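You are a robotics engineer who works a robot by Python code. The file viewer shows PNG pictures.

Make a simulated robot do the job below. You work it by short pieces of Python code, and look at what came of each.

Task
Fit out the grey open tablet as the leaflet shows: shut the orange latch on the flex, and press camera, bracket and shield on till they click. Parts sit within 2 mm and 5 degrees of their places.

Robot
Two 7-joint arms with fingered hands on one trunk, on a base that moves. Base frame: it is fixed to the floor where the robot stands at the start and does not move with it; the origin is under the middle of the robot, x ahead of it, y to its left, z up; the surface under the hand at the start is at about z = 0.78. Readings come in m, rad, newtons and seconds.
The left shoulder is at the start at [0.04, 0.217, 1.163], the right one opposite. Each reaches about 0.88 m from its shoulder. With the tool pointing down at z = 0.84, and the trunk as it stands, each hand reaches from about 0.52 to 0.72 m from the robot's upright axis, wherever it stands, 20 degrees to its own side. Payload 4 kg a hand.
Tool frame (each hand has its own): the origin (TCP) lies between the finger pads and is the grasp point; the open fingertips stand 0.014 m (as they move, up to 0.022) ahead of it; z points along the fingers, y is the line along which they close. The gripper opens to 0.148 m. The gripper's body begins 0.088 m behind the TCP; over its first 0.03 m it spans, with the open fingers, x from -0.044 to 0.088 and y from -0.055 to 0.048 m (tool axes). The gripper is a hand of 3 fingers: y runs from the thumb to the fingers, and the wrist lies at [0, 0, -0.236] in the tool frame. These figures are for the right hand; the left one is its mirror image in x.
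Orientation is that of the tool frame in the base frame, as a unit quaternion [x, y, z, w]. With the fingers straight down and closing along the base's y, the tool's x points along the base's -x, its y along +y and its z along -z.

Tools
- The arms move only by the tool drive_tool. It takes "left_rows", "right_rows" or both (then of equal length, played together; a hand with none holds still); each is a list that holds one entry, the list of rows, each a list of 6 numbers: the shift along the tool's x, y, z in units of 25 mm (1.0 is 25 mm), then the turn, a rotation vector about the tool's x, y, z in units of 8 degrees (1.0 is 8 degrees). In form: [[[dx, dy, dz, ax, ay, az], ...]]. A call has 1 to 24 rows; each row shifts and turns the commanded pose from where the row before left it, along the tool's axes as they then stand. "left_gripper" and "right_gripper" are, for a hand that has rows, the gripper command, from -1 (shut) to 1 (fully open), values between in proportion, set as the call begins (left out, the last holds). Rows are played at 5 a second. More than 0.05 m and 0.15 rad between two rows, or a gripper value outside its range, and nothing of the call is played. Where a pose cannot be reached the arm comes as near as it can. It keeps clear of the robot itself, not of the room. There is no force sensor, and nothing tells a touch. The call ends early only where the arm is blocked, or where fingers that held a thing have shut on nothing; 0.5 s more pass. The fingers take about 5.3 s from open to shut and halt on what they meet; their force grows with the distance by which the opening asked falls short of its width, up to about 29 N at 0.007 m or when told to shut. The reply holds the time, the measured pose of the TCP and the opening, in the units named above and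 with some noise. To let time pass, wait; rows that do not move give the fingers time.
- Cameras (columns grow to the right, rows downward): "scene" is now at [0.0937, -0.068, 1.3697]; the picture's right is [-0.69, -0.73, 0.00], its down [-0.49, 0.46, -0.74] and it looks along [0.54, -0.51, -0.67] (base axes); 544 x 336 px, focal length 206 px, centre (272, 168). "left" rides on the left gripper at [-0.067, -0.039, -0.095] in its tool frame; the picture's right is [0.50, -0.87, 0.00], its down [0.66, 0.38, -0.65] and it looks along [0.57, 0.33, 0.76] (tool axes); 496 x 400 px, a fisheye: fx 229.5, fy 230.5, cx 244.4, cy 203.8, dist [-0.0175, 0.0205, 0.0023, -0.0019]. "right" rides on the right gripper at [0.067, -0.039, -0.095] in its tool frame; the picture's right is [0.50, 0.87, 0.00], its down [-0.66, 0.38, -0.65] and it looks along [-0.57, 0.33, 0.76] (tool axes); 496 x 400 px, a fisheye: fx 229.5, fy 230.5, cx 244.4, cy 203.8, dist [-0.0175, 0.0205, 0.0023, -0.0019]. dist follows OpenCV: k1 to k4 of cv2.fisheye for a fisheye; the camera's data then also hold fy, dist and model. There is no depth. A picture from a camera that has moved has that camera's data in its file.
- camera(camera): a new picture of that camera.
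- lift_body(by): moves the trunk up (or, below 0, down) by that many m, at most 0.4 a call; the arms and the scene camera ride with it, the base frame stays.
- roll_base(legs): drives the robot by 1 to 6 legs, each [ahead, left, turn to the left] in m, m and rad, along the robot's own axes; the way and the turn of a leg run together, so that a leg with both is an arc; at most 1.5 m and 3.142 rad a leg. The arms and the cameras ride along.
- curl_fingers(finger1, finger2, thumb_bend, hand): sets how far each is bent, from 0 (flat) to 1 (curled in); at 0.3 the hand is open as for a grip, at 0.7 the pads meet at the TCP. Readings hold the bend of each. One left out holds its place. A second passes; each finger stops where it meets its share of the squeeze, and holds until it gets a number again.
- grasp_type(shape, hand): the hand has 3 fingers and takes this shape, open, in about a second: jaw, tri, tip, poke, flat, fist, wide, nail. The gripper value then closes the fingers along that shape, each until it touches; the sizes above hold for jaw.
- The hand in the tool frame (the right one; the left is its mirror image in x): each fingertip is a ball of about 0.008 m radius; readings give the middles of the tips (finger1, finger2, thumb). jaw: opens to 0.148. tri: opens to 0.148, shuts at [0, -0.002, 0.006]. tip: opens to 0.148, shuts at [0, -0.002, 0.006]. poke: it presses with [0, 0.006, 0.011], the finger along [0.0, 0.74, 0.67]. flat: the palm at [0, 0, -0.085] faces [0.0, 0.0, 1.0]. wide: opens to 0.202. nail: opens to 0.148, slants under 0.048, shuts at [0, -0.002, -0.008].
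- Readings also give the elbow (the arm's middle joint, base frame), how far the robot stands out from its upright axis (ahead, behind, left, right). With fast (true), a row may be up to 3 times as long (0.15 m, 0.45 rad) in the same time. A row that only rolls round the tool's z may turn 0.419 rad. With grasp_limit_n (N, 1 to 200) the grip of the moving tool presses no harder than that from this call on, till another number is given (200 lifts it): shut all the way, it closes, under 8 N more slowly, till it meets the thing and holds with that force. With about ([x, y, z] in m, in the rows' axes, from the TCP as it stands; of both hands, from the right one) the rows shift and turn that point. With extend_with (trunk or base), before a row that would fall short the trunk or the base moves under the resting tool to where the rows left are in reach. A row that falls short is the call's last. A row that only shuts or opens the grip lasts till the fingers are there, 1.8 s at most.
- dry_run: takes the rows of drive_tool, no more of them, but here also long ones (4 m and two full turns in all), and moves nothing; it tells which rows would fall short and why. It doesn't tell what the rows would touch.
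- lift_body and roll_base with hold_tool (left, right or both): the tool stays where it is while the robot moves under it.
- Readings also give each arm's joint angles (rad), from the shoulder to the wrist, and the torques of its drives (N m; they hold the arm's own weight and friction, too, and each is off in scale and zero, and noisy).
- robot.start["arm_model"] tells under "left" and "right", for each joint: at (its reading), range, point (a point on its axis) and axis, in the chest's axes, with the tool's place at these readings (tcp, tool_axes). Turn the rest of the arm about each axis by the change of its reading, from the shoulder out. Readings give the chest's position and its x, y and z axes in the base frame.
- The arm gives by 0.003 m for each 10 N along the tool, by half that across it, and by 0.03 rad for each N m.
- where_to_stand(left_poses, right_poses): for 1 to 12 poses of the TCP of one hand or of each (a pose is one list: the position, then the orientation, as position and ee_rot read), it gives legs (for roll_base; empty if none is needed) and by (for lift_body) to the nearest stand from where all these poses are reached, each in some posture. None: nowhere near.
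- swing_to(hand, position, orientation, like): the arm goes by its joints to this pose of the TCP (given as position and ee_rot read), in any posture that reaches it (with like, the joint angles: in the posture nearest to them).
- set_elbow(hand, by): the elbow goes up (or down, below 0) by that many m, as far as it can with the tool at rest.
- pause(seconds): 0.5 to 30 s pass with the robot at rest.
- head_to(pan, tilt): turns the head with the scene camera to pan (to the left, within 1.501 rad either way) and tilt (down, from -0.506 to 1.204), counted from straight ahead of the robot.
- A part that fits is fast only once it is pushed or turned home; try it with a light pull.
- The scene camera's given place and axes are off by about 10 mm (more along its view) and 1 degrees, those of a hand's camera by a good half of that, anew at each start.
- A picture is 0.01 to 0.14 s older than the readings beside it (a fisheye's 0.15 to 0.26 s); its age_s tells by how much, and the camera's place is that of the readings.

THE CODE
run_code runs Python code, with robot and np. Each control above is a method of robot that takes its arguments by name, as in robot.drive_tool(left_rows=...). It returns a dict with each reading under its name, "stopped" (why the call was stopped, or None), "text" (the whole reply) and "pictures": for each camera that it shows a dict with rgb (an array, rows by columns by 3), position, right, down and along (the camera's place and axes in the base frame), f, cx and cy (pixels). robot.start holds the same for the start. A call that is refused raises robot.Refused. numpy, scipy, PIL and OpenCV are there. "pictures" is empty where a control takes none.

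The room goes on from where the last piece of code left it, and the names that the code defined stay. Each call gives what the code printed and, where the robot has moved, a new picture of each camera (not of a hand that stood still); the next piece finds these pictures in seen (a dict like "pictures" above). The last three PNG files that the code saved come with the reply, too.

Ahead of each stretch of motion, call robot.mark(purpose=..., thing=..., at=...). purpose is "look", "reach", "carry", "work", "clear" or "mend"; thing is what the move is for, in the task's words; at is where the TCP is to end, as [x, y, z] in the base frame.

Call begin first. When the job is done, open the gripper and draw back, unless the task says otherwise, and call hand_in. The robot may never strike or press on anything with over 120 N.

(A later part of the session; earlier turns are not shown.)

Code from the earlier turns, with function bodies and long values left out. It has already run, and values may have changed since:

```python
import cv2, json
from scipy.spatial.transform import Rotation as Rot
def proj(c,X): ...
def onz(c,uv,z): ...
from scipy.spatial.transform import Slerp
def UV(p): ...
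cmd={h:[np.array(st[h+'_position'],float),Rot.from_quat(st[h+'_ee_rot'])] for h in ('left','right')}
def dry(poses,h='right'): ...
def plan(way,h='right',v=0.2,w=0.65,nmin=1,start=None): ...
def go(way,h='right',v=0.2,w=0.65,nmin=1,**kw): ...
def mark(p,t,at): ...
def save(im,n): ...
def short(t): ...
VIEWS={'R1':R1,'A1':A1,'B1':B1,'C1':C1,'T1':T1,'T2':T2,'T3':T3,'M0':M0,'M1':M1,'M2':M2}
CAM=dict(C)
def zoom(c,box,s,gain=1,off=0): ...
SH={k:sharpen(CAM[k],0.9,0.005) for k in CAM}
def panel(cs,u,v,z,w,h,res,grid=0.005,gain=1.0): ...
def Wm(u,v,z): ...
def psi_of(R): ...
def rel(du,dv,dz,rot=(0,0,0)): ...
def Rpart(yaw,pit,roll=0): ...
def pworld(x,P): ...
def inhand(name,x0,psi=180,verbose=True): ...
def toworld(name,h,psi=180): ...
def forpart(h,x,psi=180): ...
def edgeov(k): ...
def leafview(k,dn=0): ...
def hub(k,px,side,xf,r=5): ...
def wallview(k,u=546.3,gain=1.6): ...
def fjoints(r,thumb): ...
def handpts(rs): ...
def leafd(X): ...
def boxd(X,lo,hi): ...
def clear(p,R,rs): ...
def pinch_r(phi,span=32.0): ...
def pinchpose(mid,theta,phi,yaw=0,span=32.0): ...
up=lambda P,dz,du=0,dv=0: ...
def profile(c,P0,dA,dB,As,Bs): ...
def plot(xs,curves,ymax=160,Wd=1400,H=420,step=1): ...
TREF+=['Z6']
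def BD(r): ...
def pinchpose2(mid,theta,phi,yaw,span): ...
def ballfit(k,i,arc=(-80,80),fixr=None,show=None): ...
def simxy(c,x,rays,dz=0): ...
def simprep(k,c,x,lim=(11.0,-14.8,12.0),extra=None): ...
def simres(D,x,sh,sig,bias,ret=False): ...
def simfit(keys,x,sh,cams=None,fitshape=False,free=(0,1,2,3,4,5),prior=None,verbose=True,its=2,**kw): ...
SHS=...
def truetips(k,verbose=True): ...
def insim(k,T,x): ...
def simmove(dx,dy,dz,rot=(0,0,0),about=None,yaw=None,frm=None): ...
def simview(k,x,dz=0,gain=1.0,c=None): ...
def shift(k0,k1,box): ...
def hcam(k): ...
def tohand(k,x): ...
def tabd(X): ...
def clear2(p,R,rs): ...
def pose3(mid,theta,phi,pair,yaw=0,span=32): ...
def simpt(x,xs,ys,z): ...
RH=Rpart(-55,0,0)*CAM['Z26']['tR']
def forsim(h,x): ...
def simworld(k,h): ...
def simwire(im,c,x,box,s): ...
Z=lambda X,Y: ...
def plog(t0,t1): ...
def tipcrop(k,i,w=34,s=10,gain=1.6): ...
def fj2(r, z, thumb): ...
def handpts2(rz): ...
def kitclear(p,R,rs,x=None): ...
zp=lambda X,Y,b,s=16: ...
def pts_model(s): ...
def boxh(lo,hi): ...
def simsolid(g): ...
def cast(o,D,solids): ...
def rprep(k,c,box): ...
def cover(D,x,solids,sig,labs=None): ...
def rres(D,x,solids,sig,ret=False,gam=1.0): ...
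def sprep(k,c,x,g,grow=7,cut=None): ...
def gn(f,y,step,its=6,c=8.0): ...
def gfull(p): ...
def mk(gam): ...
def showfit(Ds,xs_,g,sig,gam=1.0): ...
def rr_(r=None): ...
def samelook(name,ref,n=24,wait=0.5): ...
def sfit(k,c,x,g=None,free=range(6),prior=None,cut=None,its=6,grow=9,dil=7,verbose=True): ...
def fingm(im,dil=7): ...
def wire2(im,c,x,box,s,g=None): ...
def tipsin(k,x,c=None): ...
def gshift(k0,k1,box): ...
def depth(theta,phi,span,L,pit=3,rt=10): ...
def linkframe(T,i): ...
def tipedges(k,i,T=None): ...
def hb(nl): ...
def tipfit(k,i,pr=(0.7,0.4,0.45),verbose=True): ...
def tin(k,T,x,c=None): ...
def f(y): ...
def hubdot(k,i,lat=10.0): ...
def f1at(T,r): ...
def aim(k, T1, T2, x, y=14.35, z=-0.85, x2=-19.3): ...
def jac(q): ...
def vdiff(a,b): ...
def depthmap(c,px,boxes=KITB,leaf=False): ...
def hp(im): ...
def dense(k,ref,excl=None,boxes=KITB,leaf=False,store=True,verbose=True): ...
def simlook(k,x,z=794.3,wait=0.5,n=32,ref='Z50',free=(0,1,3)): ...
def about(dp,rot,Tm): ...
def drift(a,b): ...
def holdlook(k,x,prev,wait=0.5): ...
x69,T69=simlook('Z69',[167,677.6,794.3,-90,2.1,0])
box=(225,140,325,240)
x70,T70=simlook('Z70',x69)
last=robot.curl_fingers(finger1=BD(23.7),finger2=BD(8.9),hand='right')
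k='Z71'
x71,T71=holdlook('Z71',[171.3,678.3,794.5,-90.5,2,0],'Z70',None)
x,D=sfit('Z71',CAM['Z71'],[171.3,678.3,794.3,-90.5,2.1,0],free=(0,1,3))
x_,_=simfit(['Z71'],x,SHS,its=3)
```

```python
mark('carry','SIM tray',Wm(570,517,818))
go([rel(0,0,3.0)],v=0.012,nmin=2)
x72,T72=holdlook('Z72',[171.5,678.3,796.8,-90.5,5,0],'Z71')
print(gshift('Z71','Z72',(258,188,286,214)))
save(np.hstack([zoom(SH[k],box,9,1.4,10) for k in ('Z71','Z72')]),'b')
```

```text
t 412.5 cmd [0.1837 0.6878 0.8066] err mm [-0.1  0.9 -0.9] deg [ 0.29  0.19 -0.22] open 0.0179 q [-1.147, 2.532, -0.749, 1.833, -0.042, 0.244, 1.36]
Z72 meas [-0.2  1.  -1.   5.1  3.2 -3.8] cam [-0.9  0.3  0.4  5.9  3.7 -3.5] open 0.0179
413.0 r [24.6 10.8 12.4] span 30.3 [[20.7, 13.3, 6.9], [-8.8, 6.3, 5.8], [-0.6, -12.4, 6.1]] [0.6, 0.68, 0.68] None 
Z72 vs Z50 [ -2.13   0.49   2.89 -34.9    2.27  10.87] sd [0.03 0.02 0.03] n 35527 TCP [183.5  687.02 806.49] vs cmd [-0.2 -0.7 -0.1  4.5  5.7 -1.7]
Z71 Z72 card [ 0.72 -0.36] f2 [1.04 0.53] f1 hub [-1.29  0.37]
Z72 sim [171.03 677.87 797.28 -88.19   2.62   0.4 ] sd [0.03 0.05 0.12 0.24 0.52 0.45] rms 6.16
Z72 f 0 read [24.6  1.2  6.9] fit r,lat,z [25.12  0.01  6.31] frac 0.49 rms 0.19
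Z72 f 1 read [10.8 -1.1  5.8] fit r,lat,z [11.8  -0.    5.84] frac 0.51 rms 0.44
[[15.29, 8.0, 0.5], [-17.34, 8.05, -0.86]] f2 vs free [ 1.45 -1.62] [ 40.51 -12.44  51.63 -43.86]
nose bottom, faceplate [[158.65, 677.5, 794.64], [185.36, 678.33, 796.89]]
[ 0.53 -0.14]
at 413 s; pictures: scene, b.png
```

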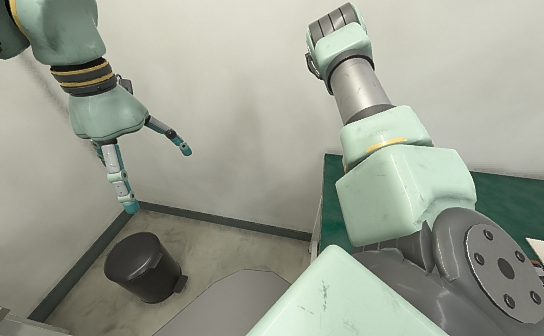

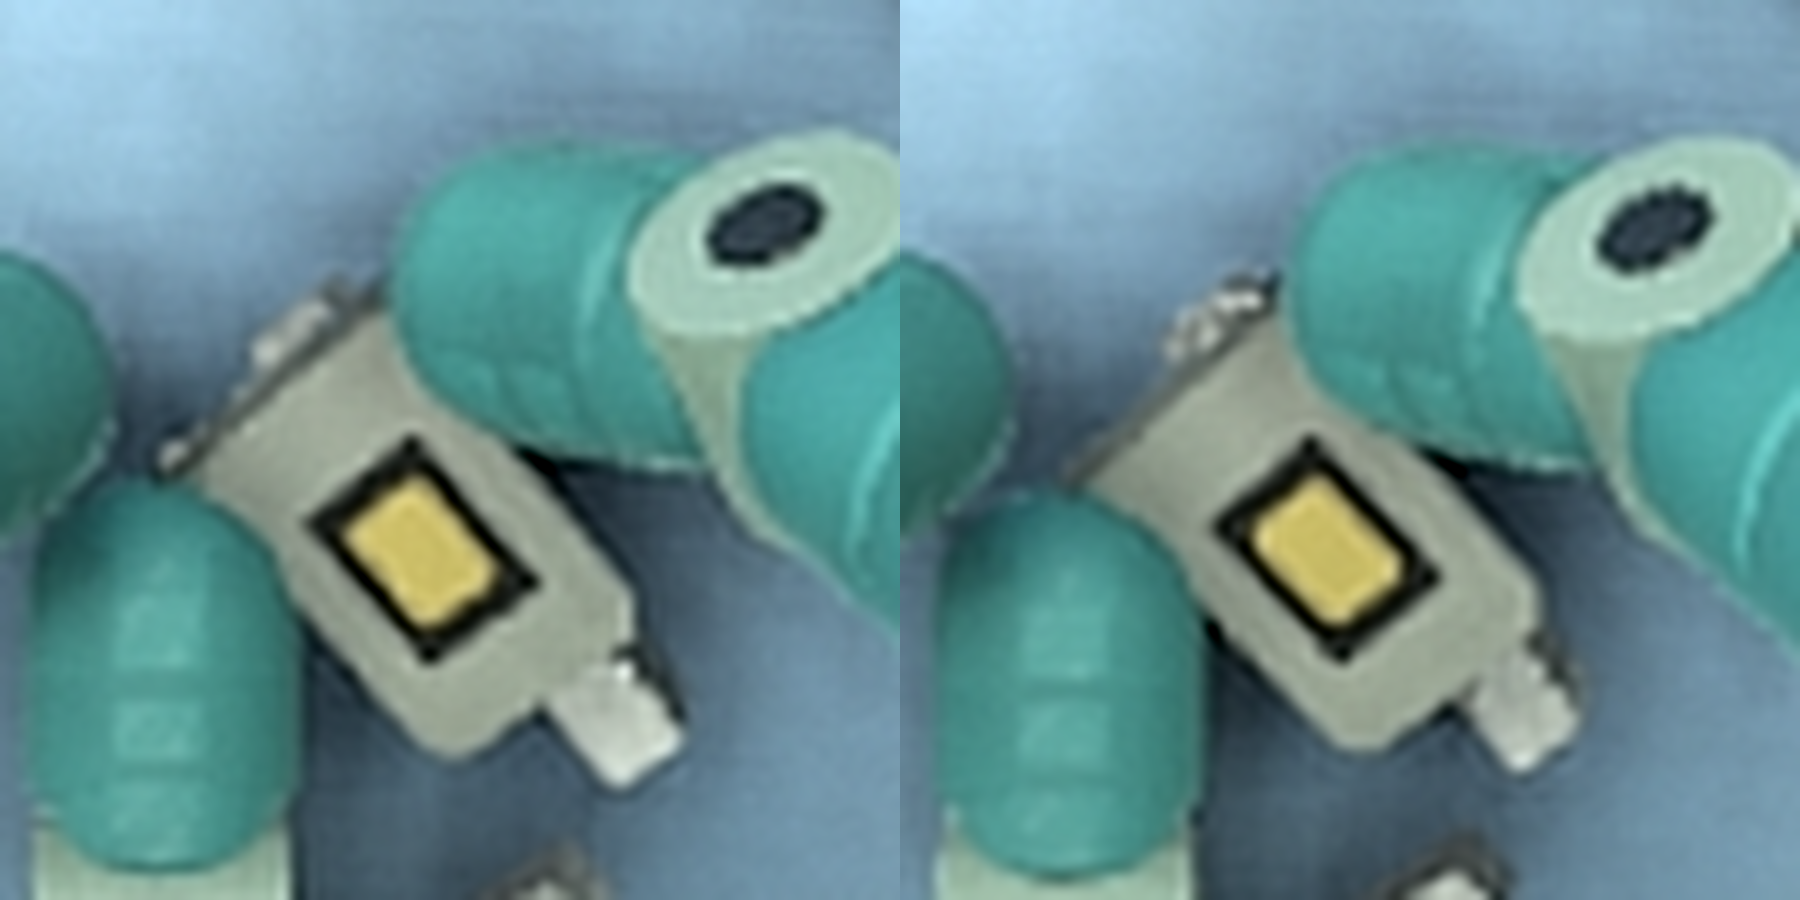

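```python
x73,T73=holdlook('Z73',x72,'Z72',wait=1.5)
print(gshift('Z72','Z73',(258,188,286,214)))
```

```text
Z73 meas [-0.1  1.1 -1.   5.1  3.2 -3.8] cam [-0.9  0.3  0.4  5.8  3.8 -3.6] open 0.0179
414.5 r [24.6 10.8 12.4] span 30.3 [[20.7, 13.3, 6.9], [-8.8, 6.3, 5.8], [-0.6, -12.4, 6.1]] [0.6, 0.68, 0.68] None 
Z73 vs Z50 [ -2.09   0.38   2.86 -34.97   2.2   10.63] sd [0.03 0.02 0.03] n 35527 TCP [183.55 686.91 806.46] vs cmd [-0.2 -0.9 -0.1  4.5  5.6 -1.9]
Z72 Z73 card [-0.02  0.01] f2 [-0.  0.] f1 hub [ 0. -0.]
Z73 sim [171.08 677.76 797.26 -88.2    2.45   0.32] sd [0.03 0.05 0.13 0.26 0.48 0.45] rms 6.1
Z73 f 0 read [24.6  1.2  6.9] fit r,lat,z [25.12 -0.05  6.31] frac 0.47 rms 0.18
Z73 f 1 read [10.8 -1.1  5.8] fit r,lat,z [11.85 -0.03  5.84] frac 0.57 rms 0.52
[[15.3, 8.04, 0.52], [-17.36, 8.0, -0.85]] f2 vs free [ 1.44 -1.62] [ 40.51 -12.44  51.66 -43.79]
nose bottom, faceplate [[158.69, 677.38, 794.66], [185.41, 678.22, 796.83]]
[-0.  0.]
at 414 s; pictures: scene
```

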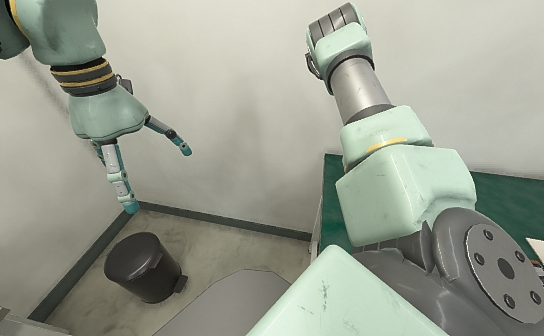

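```python
print(last['text'])
print(TREF)
for k in CAM:
    p=UV(CAM[k]['position'])*1000
    if p[0]>540: print(k,p.round(0),(UV(CAM[k]['tp'])*1000).round(0),psi_of(CAM[k]['tR']).round(0))
```

```text
time_s: 414.5
left_position: [0.4649, 0.2447, 1.0966]
left_ee_rot: [-0.354, 0.935, 0.001, -0.001]
left_opening: 0.1477
left_shape: jaw
left_bend: [0.3, 0.3, 0.3]
left_fingertips: [[-0.071, 0.0414, 0.0061], [0.071, 0.041, 0.0058], [-0.0005, -0.0815, 0.0062]]
left_joint angles: [1.986, 0.0, -1.588, 1.428, -1.805, 1.97, -0.784]
left_joint torques: [15.51, 1.49, 6.82, -1.16, 0.03, 0.0, 0.1]
left_elbow: [0.2333, 0.4039, 1.3101]
right_position: [0.6269, -0.3394, 0.8056]
right_ee_rot: [-0.002, 0.973, -0.222, -0.069]
right_opening: 0.0179
right_shape: fingers
right_bend: [0.6, 0.68, 0.68]
right_fingertips: [[0.0207, 0.0133, 0.0069], [-0.0088, 0.0063, 0.0058], [-0.0006, -0.0124, 0.0061]]
right_joint angles: [-1.147, 2.532, -0.749, 1.831, -0.042, 0.244, 1.36]
right_joint torques: [10.89, 5.82, -3.56, -0.39, -0.23, -0.04, 0.0]
right_elbow: [0.6009, -0.1117, 1.2616]
trunk travel left (down, up): [-0.334, 0.172]
robot x, y, heading: [0.0751, 0.0165, 0.726]
stands out: [0.54, 0.276, 0.276, 0.668]
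chest position: [0.0794, 0.0162, 1.1633]
chest axes: [[0.7479, 0.6638, -0.0042], [-0.6638, 0.7479, 0.0023], [0.0047, 0.0011, 1.0]]
head pan, tilt: [-0.759, 0.733]
['T1', 'T2', 'R1', 'A1', 'C1', 'P2', 'P4', 'P8', 'Q10', 'Q16', 'K14', 'K12', 'S7', 'T3', 'U8', 'U11', 'V9', 'W8', 'Y5', 'Z5', 'Z6']
A1 [ 700.  327. 1015.] [675. 446. 986.] 87.0
B1 [921. 351. 989.] [875. 456. 936.] 116.0
C1 [ 758.  419. 1038.] [ 705.  530. 1011.] 102.0
P1 [576. 377. 928.] [539. 447. 830.] 90.0
P2 [577. 378. 915.] [539. 448. 817.] 91.0
P3 [576. 379. 911.] [539. 448. 813.] 91.0
Z6 [616. 437. 915.] [524. 403. 837.] 178.0
at 414 s; pictures: none, as the robot has not moved
```

```python
import os; print(os.getcwd(), os.path.getmtime('a.png'), __import__('time').time())
box=(225,140,335,250); save(np.hstack([zoom(SH['Z73'],box,7,1.4,10),cv2.resize(VIEWS['Z73']['rgbf'].clip(0,255).astype(np.uint8),(955,770))]),'b')
h73=tohand('Z73',x73); print(h73.round(2), psi_of(RH), UV(RH.apply([0,0,1])))
```

```text
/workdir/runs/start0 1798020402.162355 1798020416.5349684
[  4.96 -17.05  -2.93 -11.87 -23.9    2.84] 179.73118650564336 [ 0.0033  0.0041 -1.    ]
at 414 s; pictures: b.png
```

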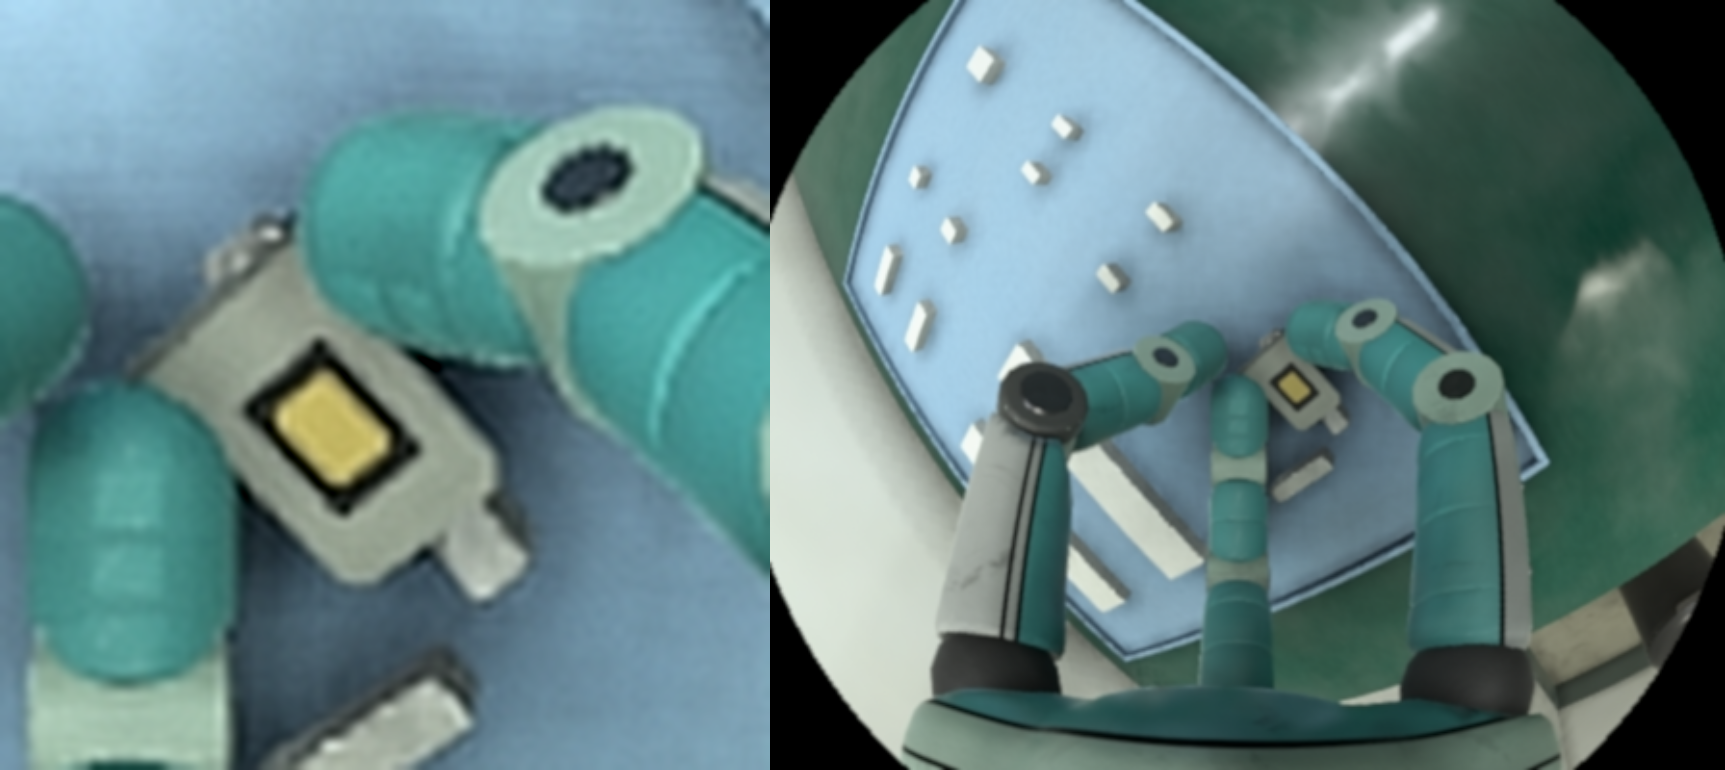

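```python
c=SH['Z6']; q=proj(c,Wm(546,507,809)[None])[0]; print(q)
x0,y0=int(q[0])-45,int(q[1])-35
save(np.vstack([zoom(c,(x0,y0,x0+90,y0+70),11,1.6,0),wallview('Z6')[:,:990]]),'a')
save(panel(['C1','A1'],0.42,0.6,0.785,0.56,0.44,0.0007,0.05),'b')
save(panel(['Z6','P1','P2'],0.537,0.507,0.812,0.05,0.05,0.00008,0.005,1.4),'c')
```

```text
[99.9627 72.0476]
at 414 s; pictures: a.png, b.png, c.png
```

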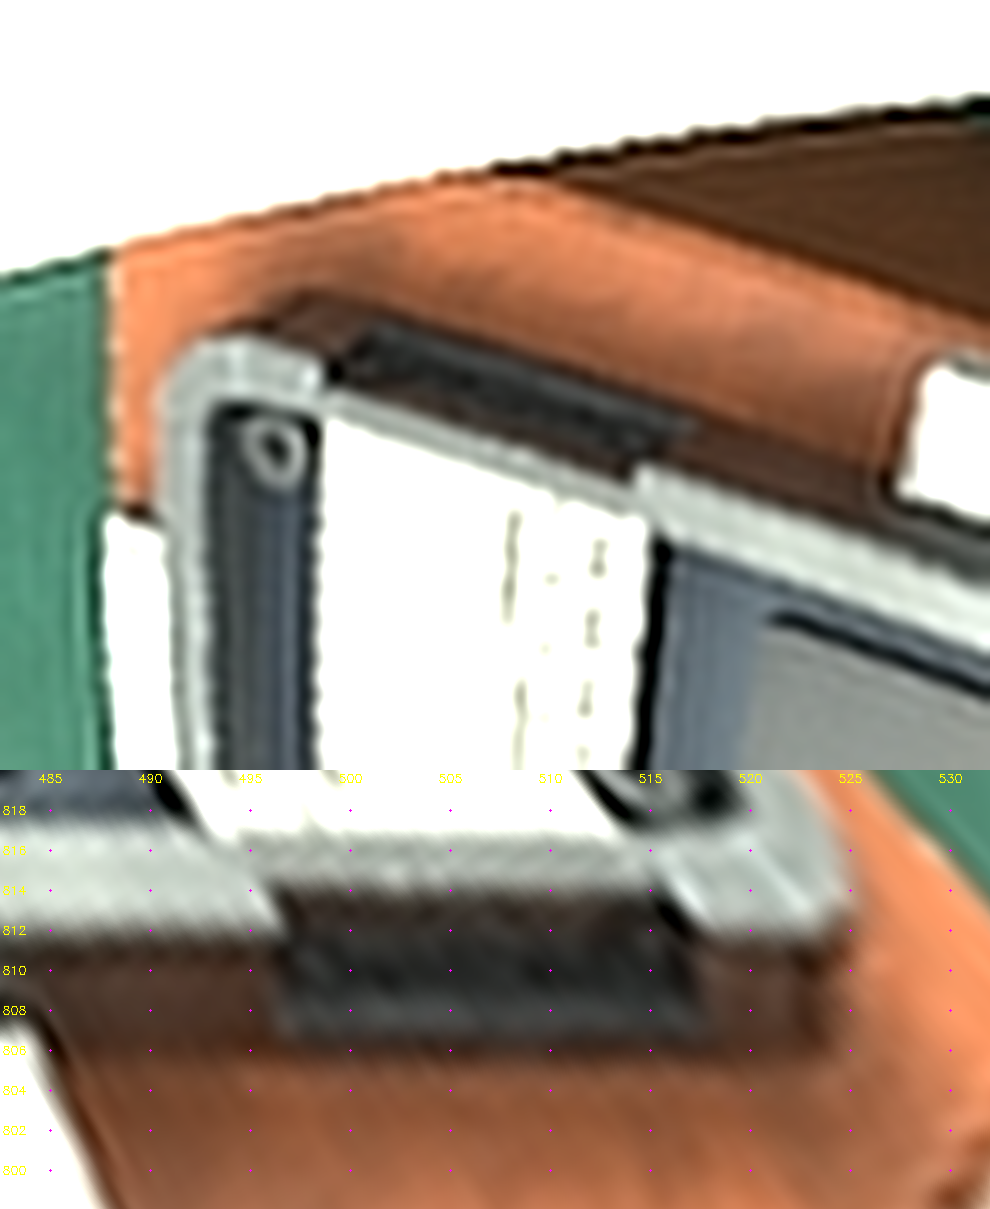

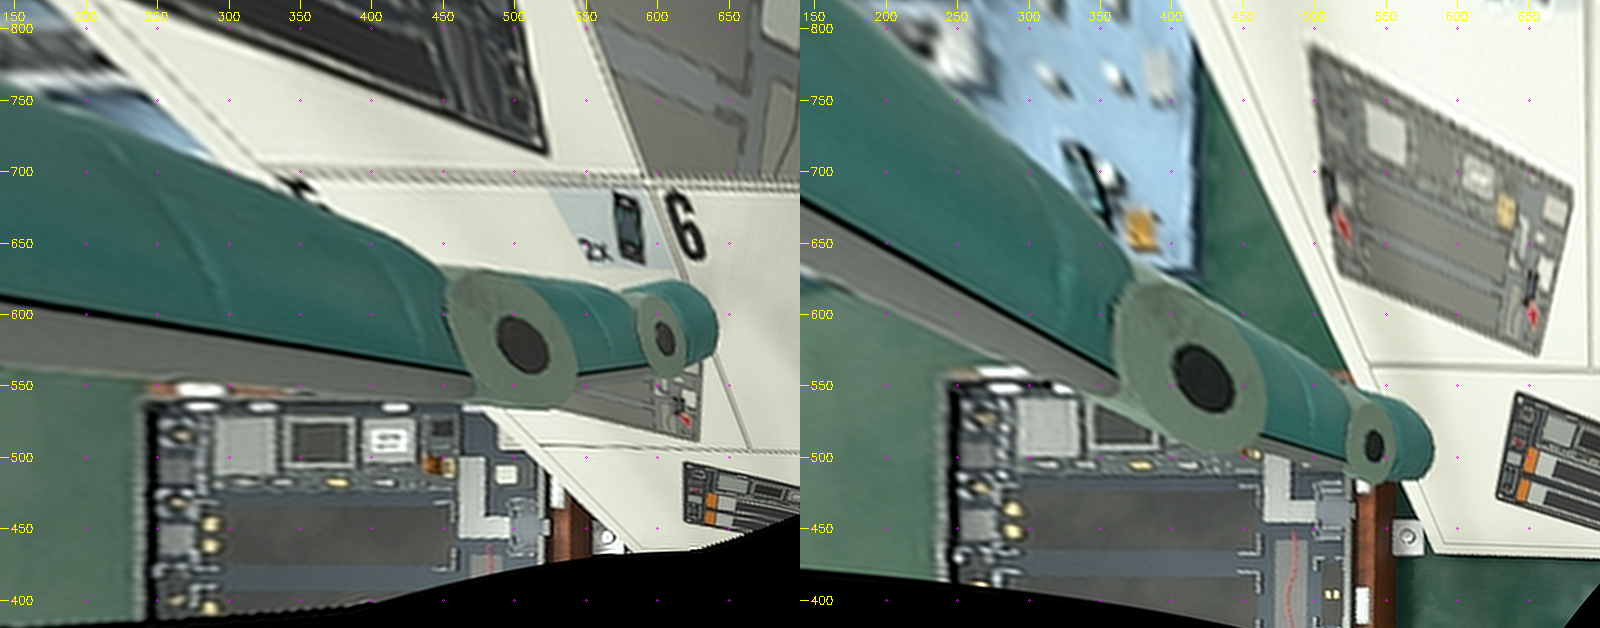

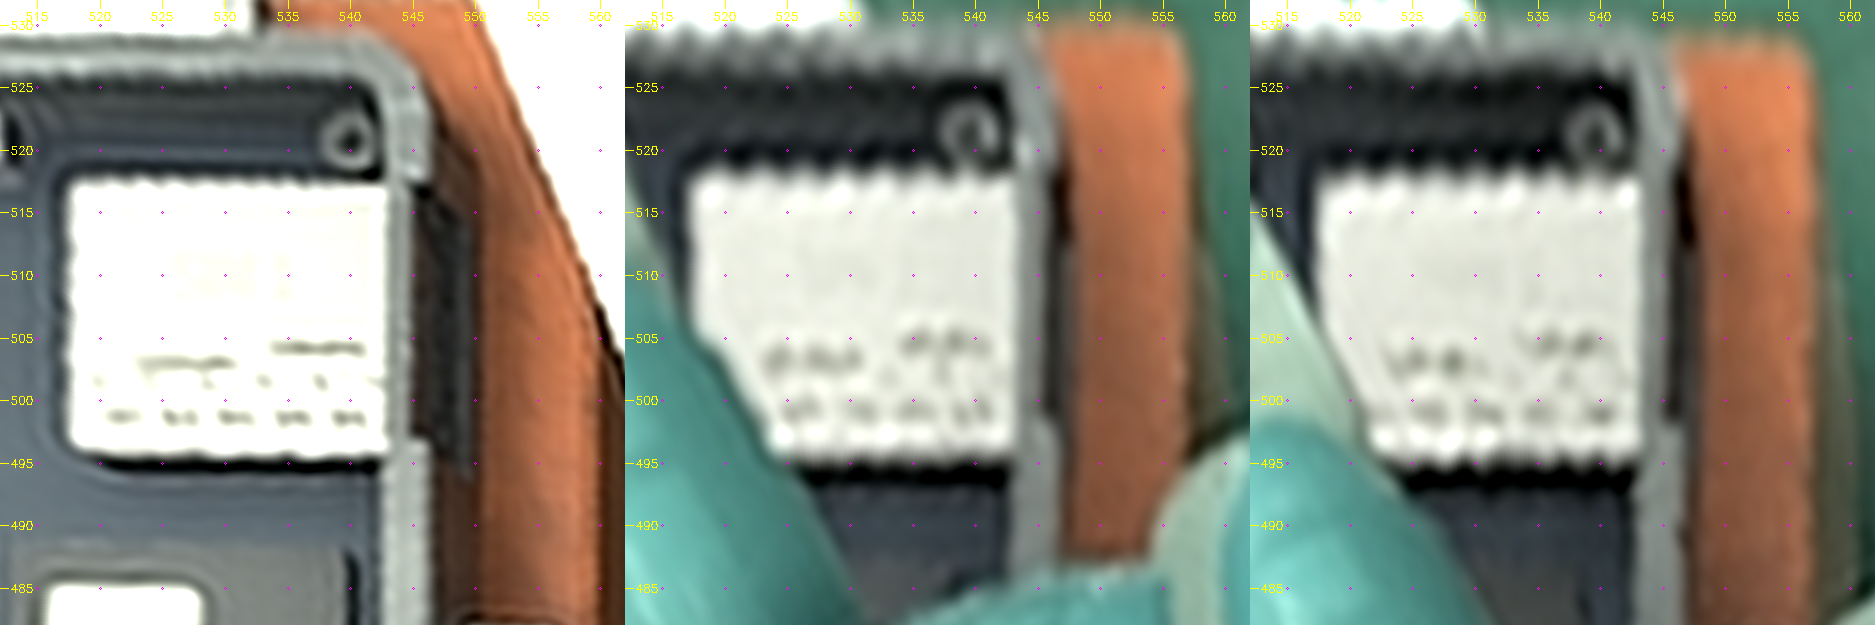

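```python
ks=['Z%d'%i for i in range(20,50)]
ims=[]
for k in ks:
    im=zoom(VIEWS[k],(190,130,330,270),2,1.3,10).copy(); cv2.putText(im,k,(4,16),0,.6,(255,255,0),2); ims.append(im)
save(np.vstack([np.hstack(ims[i:i+6]) for i in range(0,30,6)]),'a')
def prof(k,v0,v1,z=812.3,u0=540,u1=556):
    c=CAM[k]; yy,xx=np.mgrid[0:400,0:496]; px=np.c_[xx.ravel(),yy.ravel()].astype(float)
    q=proj(c,Wm(546,507,809)[None])[0]; m=np.linalg.norm(px-q,axis=1)<90; px=px[m]
    X=UV(onz(c,px,z/1000))*1000; ok=(X[:,1]>v0)&(X[:,1]<v1)&(X[:,0]>u0)&(X[:,0]<u1)
    return X[ok,0],c['rgbf'].reshape(-1,3)[m][ok],X[ok,1]
def plotp(items,u0=540,u1=556,ymax=200,W_=1600,H_=500):
    im=np.full((H_,W_,3),255,np.uint8)
    for u in range(int(u0),int(u1)+1):
        x=int((u-u0)/(u1-u0)*W_); cv2.line(im,(x,0),(x,H_),(220,220,220)); cv2.putText(im,str(u),(x+2,12),0,.45,(0,0,0))
    for U,C in items:
        for ch,col in enumerate([(255,0,0),(0,160,0),(0,0,255)]):
            for u,y in zip(U,C[:,ch]): cv2.circle(im,(int((u-u0)/(u1-u0)*W_),int(H_-y/ymax*H_)),2,col,-1)
    return im
save(np.vstack([plotp([prof('Z6',499,512)[:2]],ymax=160),plotp([prof('Z6',486,491)[:2]],ymax=160)]),'b')
```

```text
at 414 s; pictures: a.png, b.png
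```

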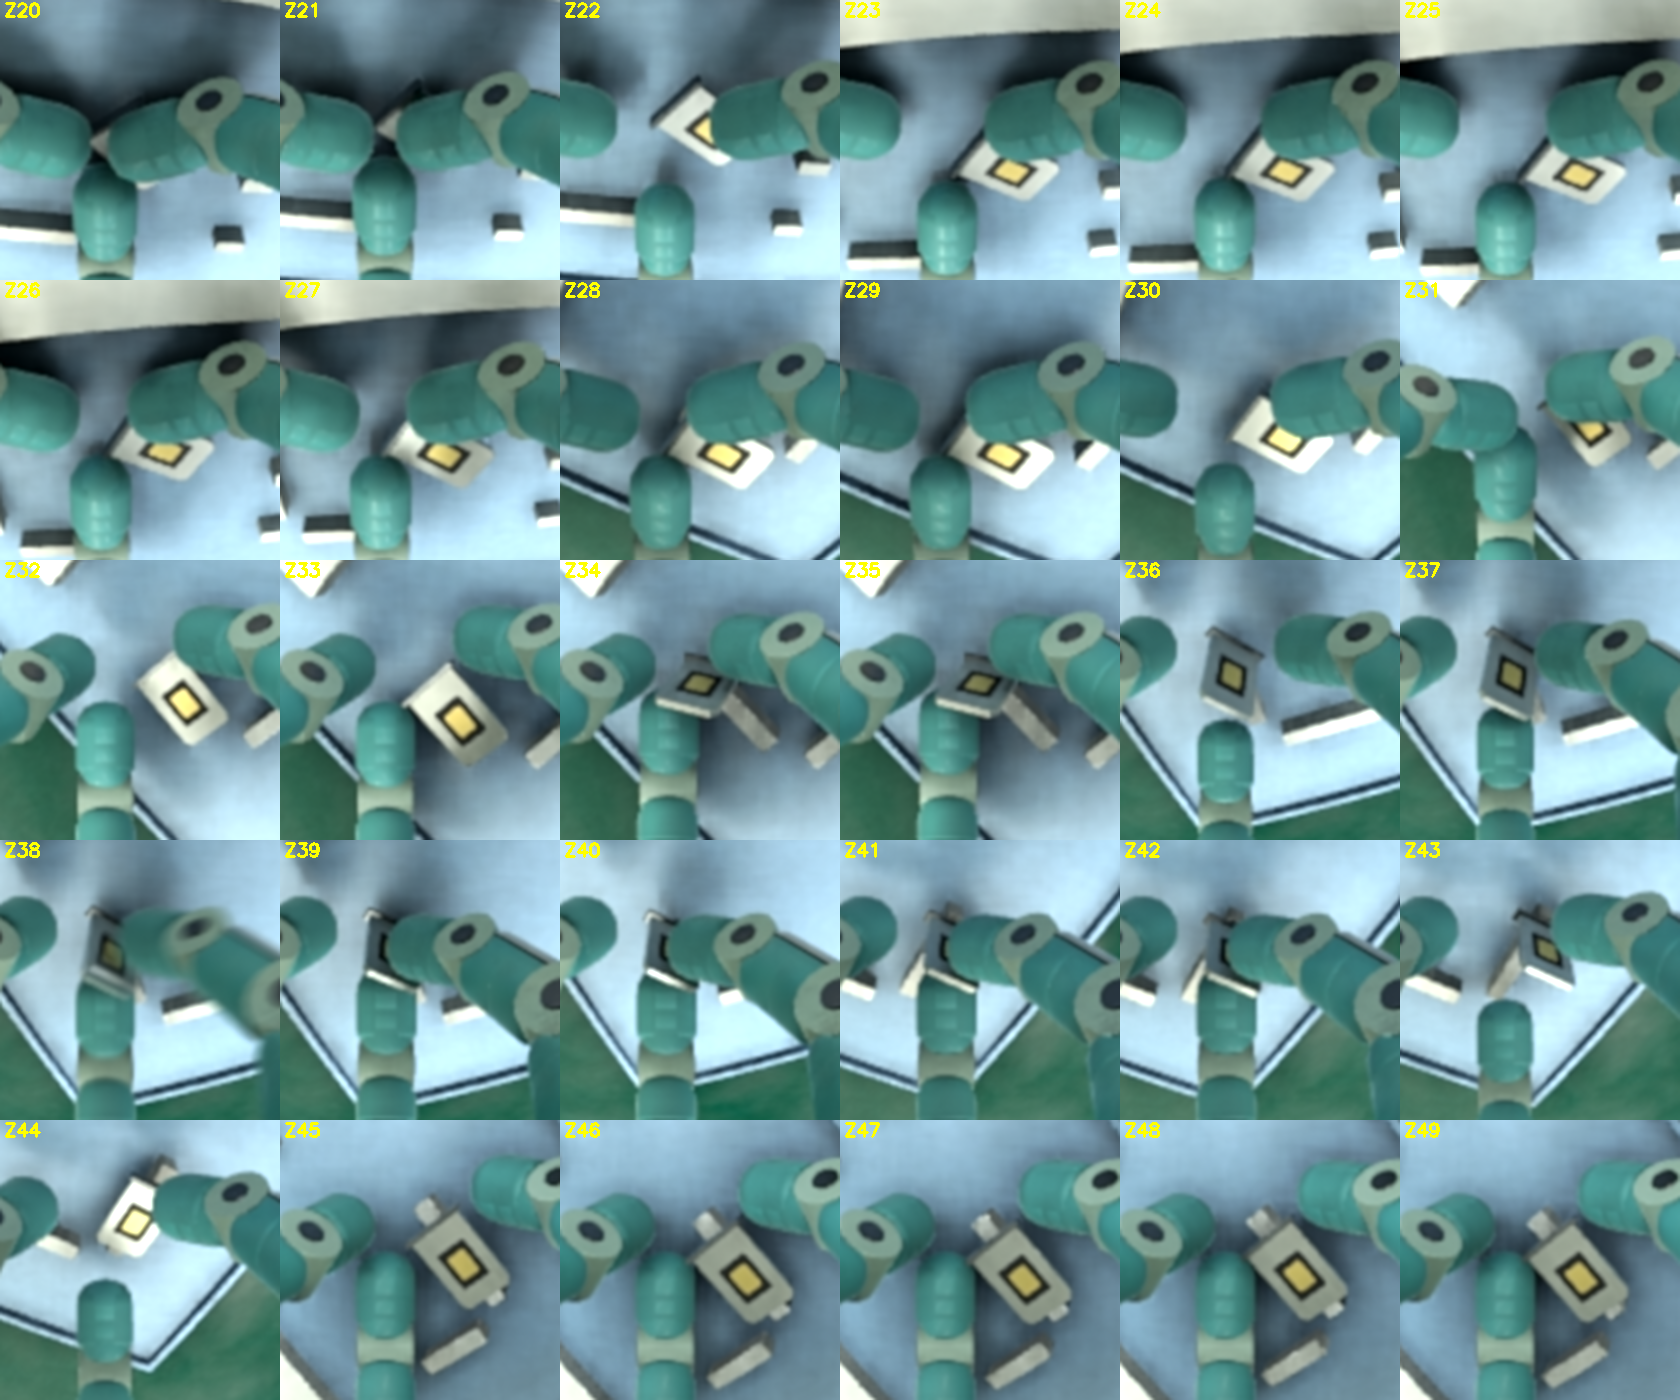

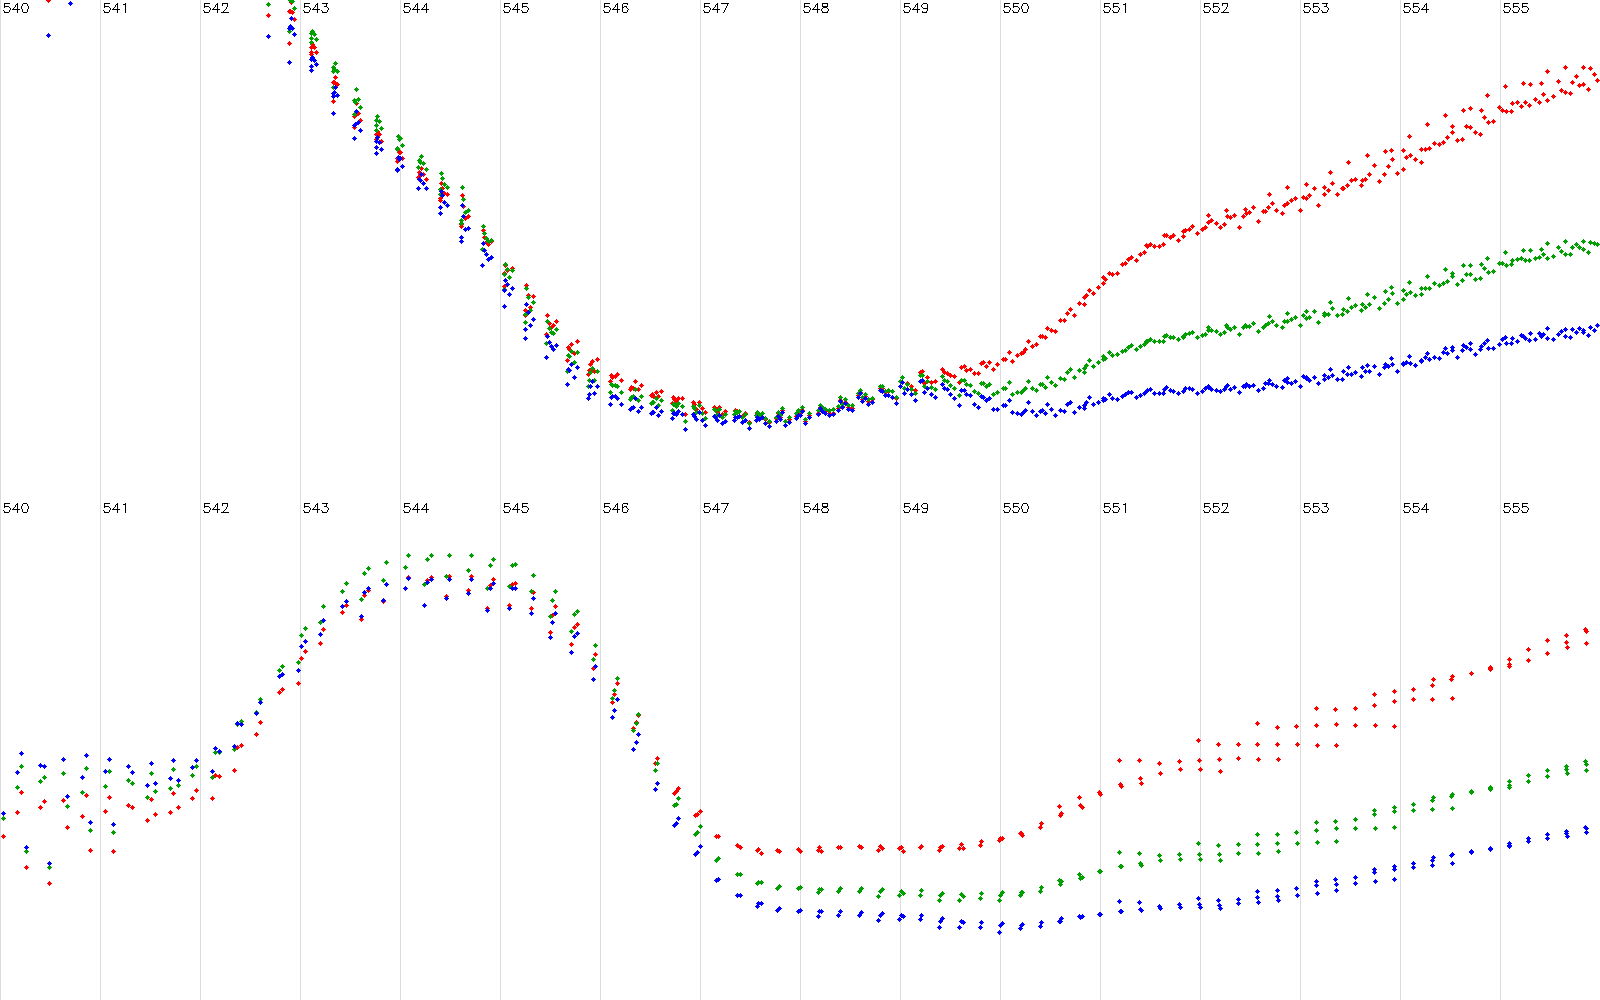

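```python
def ray_shift(k,x,dz):
    x=np.array(x,float); d=x[:3]-UV(CAM[k]['position'])*1000; x[:3]+=d*dz/d[2]; return x
xb=ray_shift('Z73',x73,-0.6); hb73=tohand('Z73',xb); print(xb.round(2),hb73.round(2),tin('Z73',T73,xb))
NOSE=(0,-12.4,-1.035)
def simat(nose,yaw=-90,pit=2.5,roll=0):
    return np.r_[np.array(nose)-UV(Rpart(yaw,pit,roll).apply(Wm(*NOSE)))*1000,yaw,pit,roll]
print(UV(pworld(simat([545,507,809.3]),[NOSE]))*1000)
rs=[25.1,11.8,12.4]
for pit in (0,2.5,5,7,9,12):
    out=[]
    for d in (0,1,2,3,4,5):
        P=forsim(hb73,simat([545-d,507,809.4-d*np.tan(np.radians(pit))*0.5],-90,pit,0)); c=clear2(*P,rs); out.append((d,float(c[2]),c[3],float(c[4]),c[5]))
    print(pit,(UV(P[0])*1000).round(1),UV(P[1].apply([0,0,1])).round(3),c[:2],out)
```

```text
[171.01 677.99 796.66 -88.2    2.45   0.32] [  4.64 -17.31  -3.43 -11.87 -23.9    2.84] [[ 15.53   8.14   1.11]
 [-17.13   8.09  -0.25]]
[[545.  507.  809.3]]
0 [565.6 515.6 819.6] [ 0.409 -0.048 -0.911] (np.float64(12.7), 'palm-88') [(0, 2.8, 'f0.2', 1.1, 'f1.2'), (1, 2.3, 'f0.2', 0.7, 'f1.2'), (2, 1.8, 'f0.2', 0.4, 'f1.2'), (3, 1.3, 'f0.2', 0.1, 'f1.2'), (4, 0.8, 'f0.2', -0.3, 'f1.2'), (5, 0.2, 'f1.2', -0.6, 'f1.2')]
2.5 [565.2 515.6 820.6] [ 0.449 -0.048 -0.892] (np.float64(15.8), 'f2.0') [(0, 3.1, 'f0.2', 1.6, 'f1.2'), (1, 2.6, 'f0.2', 1.2, 'f1.2'), (2, 2.1, 'f1.2', 0.9, 'f1.2'), (3, 1.5, 'f1.2', 0.6, 'f1.2'), (4, 0.8, 'f1.2', 0.3, 'f1.2'), (5, 0.2, 'f1.2', -0.0, 'f1.2')]
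5 [564.6 515.6 821.6] [ 0.487 -0.048 -0.872] (np.float64(16.9), 'f2.0') [(0, 3.3, 'f1.2', 2.0, 'f1.2'), (1, 2.7, 'f1.2', 1.7, 'f1.2'), (2, 2.0, 'f1.2', 1.4, 'f1.2'), (3, 1.4, 'f1.2', 1.2, 'f1.2'), (4, 0.8, 'f1.2', 0.8, 'f1.2'), (5, 0.1, 'f1.2', 0.6, 'f1.2')]
7 [564.2 515.6 822.4] [ 0.517 -0.048 -0.854] (np.float64(17.6), 'f2.0') [(0, 3.2, 'f1.2', 2.4, 'f1.2'), (1, 2.6, 'f1.2', 2.1, 'f1.2'), (2, 2.0, 'f1.2', 1.8, 'f1.2'), (3, 1.4, 'f1.2', 1.6, 'f1.2'), (4, 0.7, 'f1.2', 1.2, 'f1.2'), (5, 0.1, 'f1.2', 1.0, 'f1.2')]
9 [563.7 515.6 823.1] [ 0.547 -0.048 -0.836] (np.float64(18.3), 'f2.0') [(0, 3.2, 'f1.2', 2.8, 'f1.2'), (1, 2.5, 'f1.2', 2.5, 'f1.2'), (2, 1.9, 'f1.2', 2.2, 'f1.2'), (3, 1.3, 'f1.2', 2.0, 'f1.2'), (4, 0.7, 'f1.2', 1.7, 'f1.2'), (5, 0.0, 'f1.2', 1.5, 'f1.2')]
12 [562.9 515.6 824.2] [ 0.59  -0.048 -0.806] (np.float64(19.1), 'f2.0') [(0, 3.1, 'f1.2', 3.3, 'f1.2'), (1, 2.4, 'f1.2', 3.1, 'f1.2'), (2, 1.8, 'f1.2', 2.8, 'f1.2'), (3, 1.2, 'f1.2', 2.6, 'f1.2'), (4, 0.6, 'f1.2', 2.3, 'f1.2'), (5, -0.0, 'f1.2', 2.1, 'f1.2')]
at 414 s; pictures: none, as the robot has not moved
```

```python
prev=None
for i in range(45,74):
    k='Z%d'%i
    if k not in CAM: continue
    c=CAM[k]; cm=VIEWS[k]['cmd']; e=vdiff((c['tp'],c['tR']),cm)*1000
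    d=vdiff(cm,prev)*1000 if prev is not None else np.zeros(6); prev=cm
    print(k,c['rd']['time_s'],'dcmd',d.round(1),'err',e.round(2), c['rd']['chest position'][2])
```

```text
Z45 372.8 dcmd [0. 0. 0. 0. 0. 0.] err [-1.56 -1.22  0.7   4.85  6.52  1.87] 1.1627
Z46 375.3 dcmd [  2.9  -1.7  -3.8  19.8   0.  -36.8] err [-1.01 -1.28  0.68  1.87  1.85  2.4 ] 1.1633
Z47 376.4 dcmd [-0.9 -1.   0.7 -8.7  0.  -0. ] err [-0.02 -0.93  0.35  9.07  1.86  2.53] 1.1633
Z48 377.7 dcmd [-1.  -0.2 -0.6  0.   0.   0. ] err [-0.47 -1.12  0.87  9.51  3.05  3.21] 1.1633
Z49 378.8 dcmd [ 0.5  0.1 -0.8  0.   0.   0. ] err [-0.54 -1.15  1.19  7.22  3.53  2.08] 1.1633
Z50 379.8 dcmd [ 0.5  0.3 -0.   0.   0.   0. ] err [-0.78 -1.2   1.01  4.6   3.53  1.6 ] 1.1633
Z51 381.3 dcmd [0. 0. 0. 0. 0. 0.] err [-0.76 -2.    0.78  2.12  4.11  0.75] 1.1633
Z52 383.0 dcmd [-0.   0.2  0.9  0.   0.   0. ] err [-0.74 -1.72  0.29  2.74  3.44  1.65] 1.1633
Z53 384.0 dcmd [0.6 0.  0.  0.  0.  0. ] err [-0.97 -1.24  0.45  1.85  3.51  0.72] 1.1633
Z54 386.5 dcmd [ -0.2   0.    0.1 -22.7  -0.   -0. ] err [-0.41 -1.2  -0.01  4.77  8.05  0.65] 1.1633
Z55 387.8 dcmd [-0.4  0.5  0.3  0.   0.  52.4] err [ 0.04 -0.82  0.47  1.53  7.16 -3.46] 1.1633
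Z56 389.3 dcmd [ -0.8  -0.3  -0.3 -12.2   0.  -38.4] err [-0.38 -1.27  0.71  4.18  5.43 -2.45] 1.1633
Z57 390.4 dcmd [ 0.4  0.2 -0.7  0.   0.   0. ] err [-0.9  -0.96  0.69  4.12  5.58 -1.99] 1.1633
Z58 391.4 dcmd [ 0.5 -0.1  0.   0.   0.   0. ] err [-0.24 -1.35  0.95  3.7   5.23 -2.59] 1.1633
Z59 392.5 dcmd [-0.3  0.  -0.1  0.   0.   0. ] err [-0.95 -1.16  0.32  4.04  5.6  -2.16] 1.1633
Z60 394.4 dcmd [0. 0. 0. 0. 0. 0.] err [-0.95 -1.18  0.32  3.97  5.58 -2.28] 1.1633
Z61 395.7 dcmd [0. 0. 0. 0. 0. 0.] err [-0.95 -1.18  0.32  3.97  5.55 -2.23] 1.1633
Z62 397.2 dcmd [0. 0. 5. 0. 0. 0.] err [-0.9  -1.47  0.17  4.42  5.05 -2.11] 1.1633
Z63 398.7 dcmd [0. 0. 0. 0. 0. 0.] err [-0.9  -1.42  0.13  4.51  4.92 -2.13] 1.1633
Z64 400.0 dcmd [ 0.2  0.  -4.2  0.   0.   0. ] err [-0.14 -1.11  0.37  4.02  5.08 -2.27] 1.1633
Z65 401.3 dcmd [0. 0. 0. 0. 0. 0.] err [-0.1  -0.91  0.07  3.73  5.32 -2.52] 1.1633
Z66 402.6 dcmd [0.  0.  3.2 0.  0.  0. ] err [-0.03 -1.17  0.28  4.17  5.08 -2.25] 1.1633
Z67 404.8 dcmd [-0.3  0.  -3.   0.   0.   0. ] err [-0.61 -0.89  0.06  4.14  5.43 -2.23] 1.1633
Z68 406.2 dcmd [0.  0.  3.2 0.  0.  0. ] err [-0.51 -1.24  0.62  4.46  5.14 -2.16] 1.1633
Z69 408.7 dcmd [ 0.3 -0.  -3.6  0.   0.   0. ] err [-0.92 -0.89  0.01  3.96  5.49 -2.13] 1.1633
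Z70 409.9 dcmd [-2.7 -0.4  0.   0.   0.   0. ] err [-0.16 -0.59  0.44  3.91  6.08 -1.47] 1.1633
Z71 411.7 dcmd [0. 0. 0. 0. 0. 0.] err [-0.15 -0.56  0.45  3.88  6.19 -1.61] 1.1633
Z72 413.0 dcmd [0. 0. 3. 0. 0. 0.] err [-0.25 -0.74 -0.06  4.54  5.69 -1.66] 1.1633
Z73 414.5 dcmd [0. 0. 0. 0. 0. 0.] err [-0.2  -0.85 -0.09  4.47  5.61 -1.9 ] 1.1633
at 414 s; pictures: none, as the robot has not moved
```

```python
PP=forsim(hb73,simat([552,507.5,815.5],-90,3,0.0))
print((UV(PP[0])*1000).round(1))
p0,R0_=cmd['right']; sl=Slerp([0,1],Rot.concatenate([R0_,PP[1]]))
way=[(Wm(188,686,818),sl(0.03)),(Wm(230,678,826),sl(0.15)),(Wm(420,620,830),sl(0.65)),(Wm(545,565,836),sl(0.95)),(PP[0]+Wm(-1,14,7),PP[1]),PP]
ps=plan(way,v=0.12); print(len(ps)); 
for p,R in ps[-9:]: print((UV(p)*1000).round(1),clear2(p,R,rs))
t=short(dry(ps)); print(t)
```

```text
[577.1 516.1 827.1]
20
[443.5 611.7 831. ] (np.float64(124.0), 'cam', np.float64(40.9), 'f0.1', np.float64(38.6), 'f0.1')
[467.9 603.3 832.4] (np.float64(99.1), 'cam', np.float64(34.5), 'f0.1', np.float64(33.6), 'f0.1')
[491.9 594.3 833.8] (np.float64(74.7), 'cam', np.float64(28.4), 'f0.1', np.float64(29.5), 'f0.1')
[514.8 584.  835.1] (np.float64(52.0), 'cam', np.float64(21.3), 'f0.2', np.float64(24.6), 'f0.2')
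[535.7 571.9 835.9] (np.float64(33.3), 'cam', np.float64(14.6), 'f0.2', np.float64(18.3), 'f0.2')
[554.9 556.9 835.9] (np.float64(22.9), 'cam', np.float64(10.0), 'f0.2', np.float64(15.3), 'f0.2')
[572.7 537.9 834.8] (np.float64(13.3), 'palm-88', np.float64(17.7), 'f0.2', np.float64(17.9), 'f0.2')
[577.2 522.9 831.3] (np.float64(6.7), 'palm-88', np.float64(17.1), 'f0.2', np.float64(13.9), 'f1.2')
[577.1 516.1 827.1] (np.float64(6.0), 'palm-88', np.float64(10.5), 'f1.1', np.float64(9.5), 'f1.2')
every row is in reach
at 414 s; pictures: scene
```

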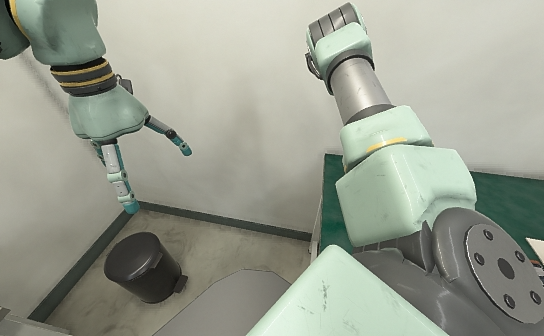

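```python
X=Wm(600,540,860); cand=[]
for k,c in CAM.items():
    d=X-c['position']; a=np.degrees(np.arccos(d@np.array(c['along'])/np.linalg.norm(d))); p=UV(c['position'])*1000
    q=proj(c,X[None])[0]
    if a<62 and 0<q[0]<496 and 0<q[1]<400 and p[0]<570: cand.append((k,round(a),p.round(0).tolist()))
print(cand)
```

```text
[('R1', 59, [340.0, 344.0, 1214.0]), ('T1', 38, [471.0, 389.0, 961.0]), ('T2', 35, [360.0, 475.0, 964.0]), ('T3', 35, [360.0, 473.0, 964.0]), ('M0', 45, [292.0, 521.0, 963.0]), ('P4', 33, [441.0, 417.0, 924.0]), ('P5', 35, [457.0, 418.0, 911.0]), ('P6', 35, [459.0, 418.0, 908.0]), ('P7', 36, [459.0, 418.0, 906.0]), ('P8', 33, [445.0, 436.0, 931.0]), ('Q10', 47, [477.0, 404.0, 918.0]), ('Q11', 49, [479.0, 405.0, 909.0]), ('Q12', 49, [480.0, 405.0, 907.0]), ('Q13', 49, [480.0, 405.0, 907.0]), ('Q14', 49, [480.0, 404.0, 909.0]), ('Q15', 49, [480.0, 405.0, 908.0]), ('Q16', 46, [477.0, 417.0, 929.0]), ('K9', 36, [528.0, 374.0, 921.0]), ('K10', 38, [529.0, 375.0, 912.0]), ('K11', 39, [529.0, 375.0, 909.0]), ('K12', 39, [529.0, 375.0, 910.0]), ('K13', 39, [530.0, 369.0, 909.0]), ('K14', 34, [521.0, 391.0, 930.0]), ('S5', 38, [528.0, 329.0, 919.0]), ('S6', 39, [526.0, 332.0, 911.0]), ('S7', 39, [526.0, 331.0, 910.0]), ('U8', 60, [305.0, 331.0, 920.0]), ('U9', 60, [304.0, 333.0, 911.0]), ('U10', 61, [304.0, 333.0, 910.0])]
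at 414 s; pictures: none, as the robot has not moved
```

```python
ims=[]
for k in ['T2','T3','M0','P8']:
    c=CAM[k]; im=zoom(c,(0,0,496,400),2,1.2).copy()
    for X in ([586,429.5,780],[586,479.5,866.6],[586,529.5,953.2],[610,528,884]):
        q=proj(c,Wm(*X)[None])[0]*2; cv2.circle(im,(int(q[0]),int(q[1])),4,(255,0,0),1)
    ims.append(im)
save(np.vstack([np.hstack(ims[:2]),np.hstack(ims[2:])]),'d')
```

```text
at 414 s; pictures: d.png
```

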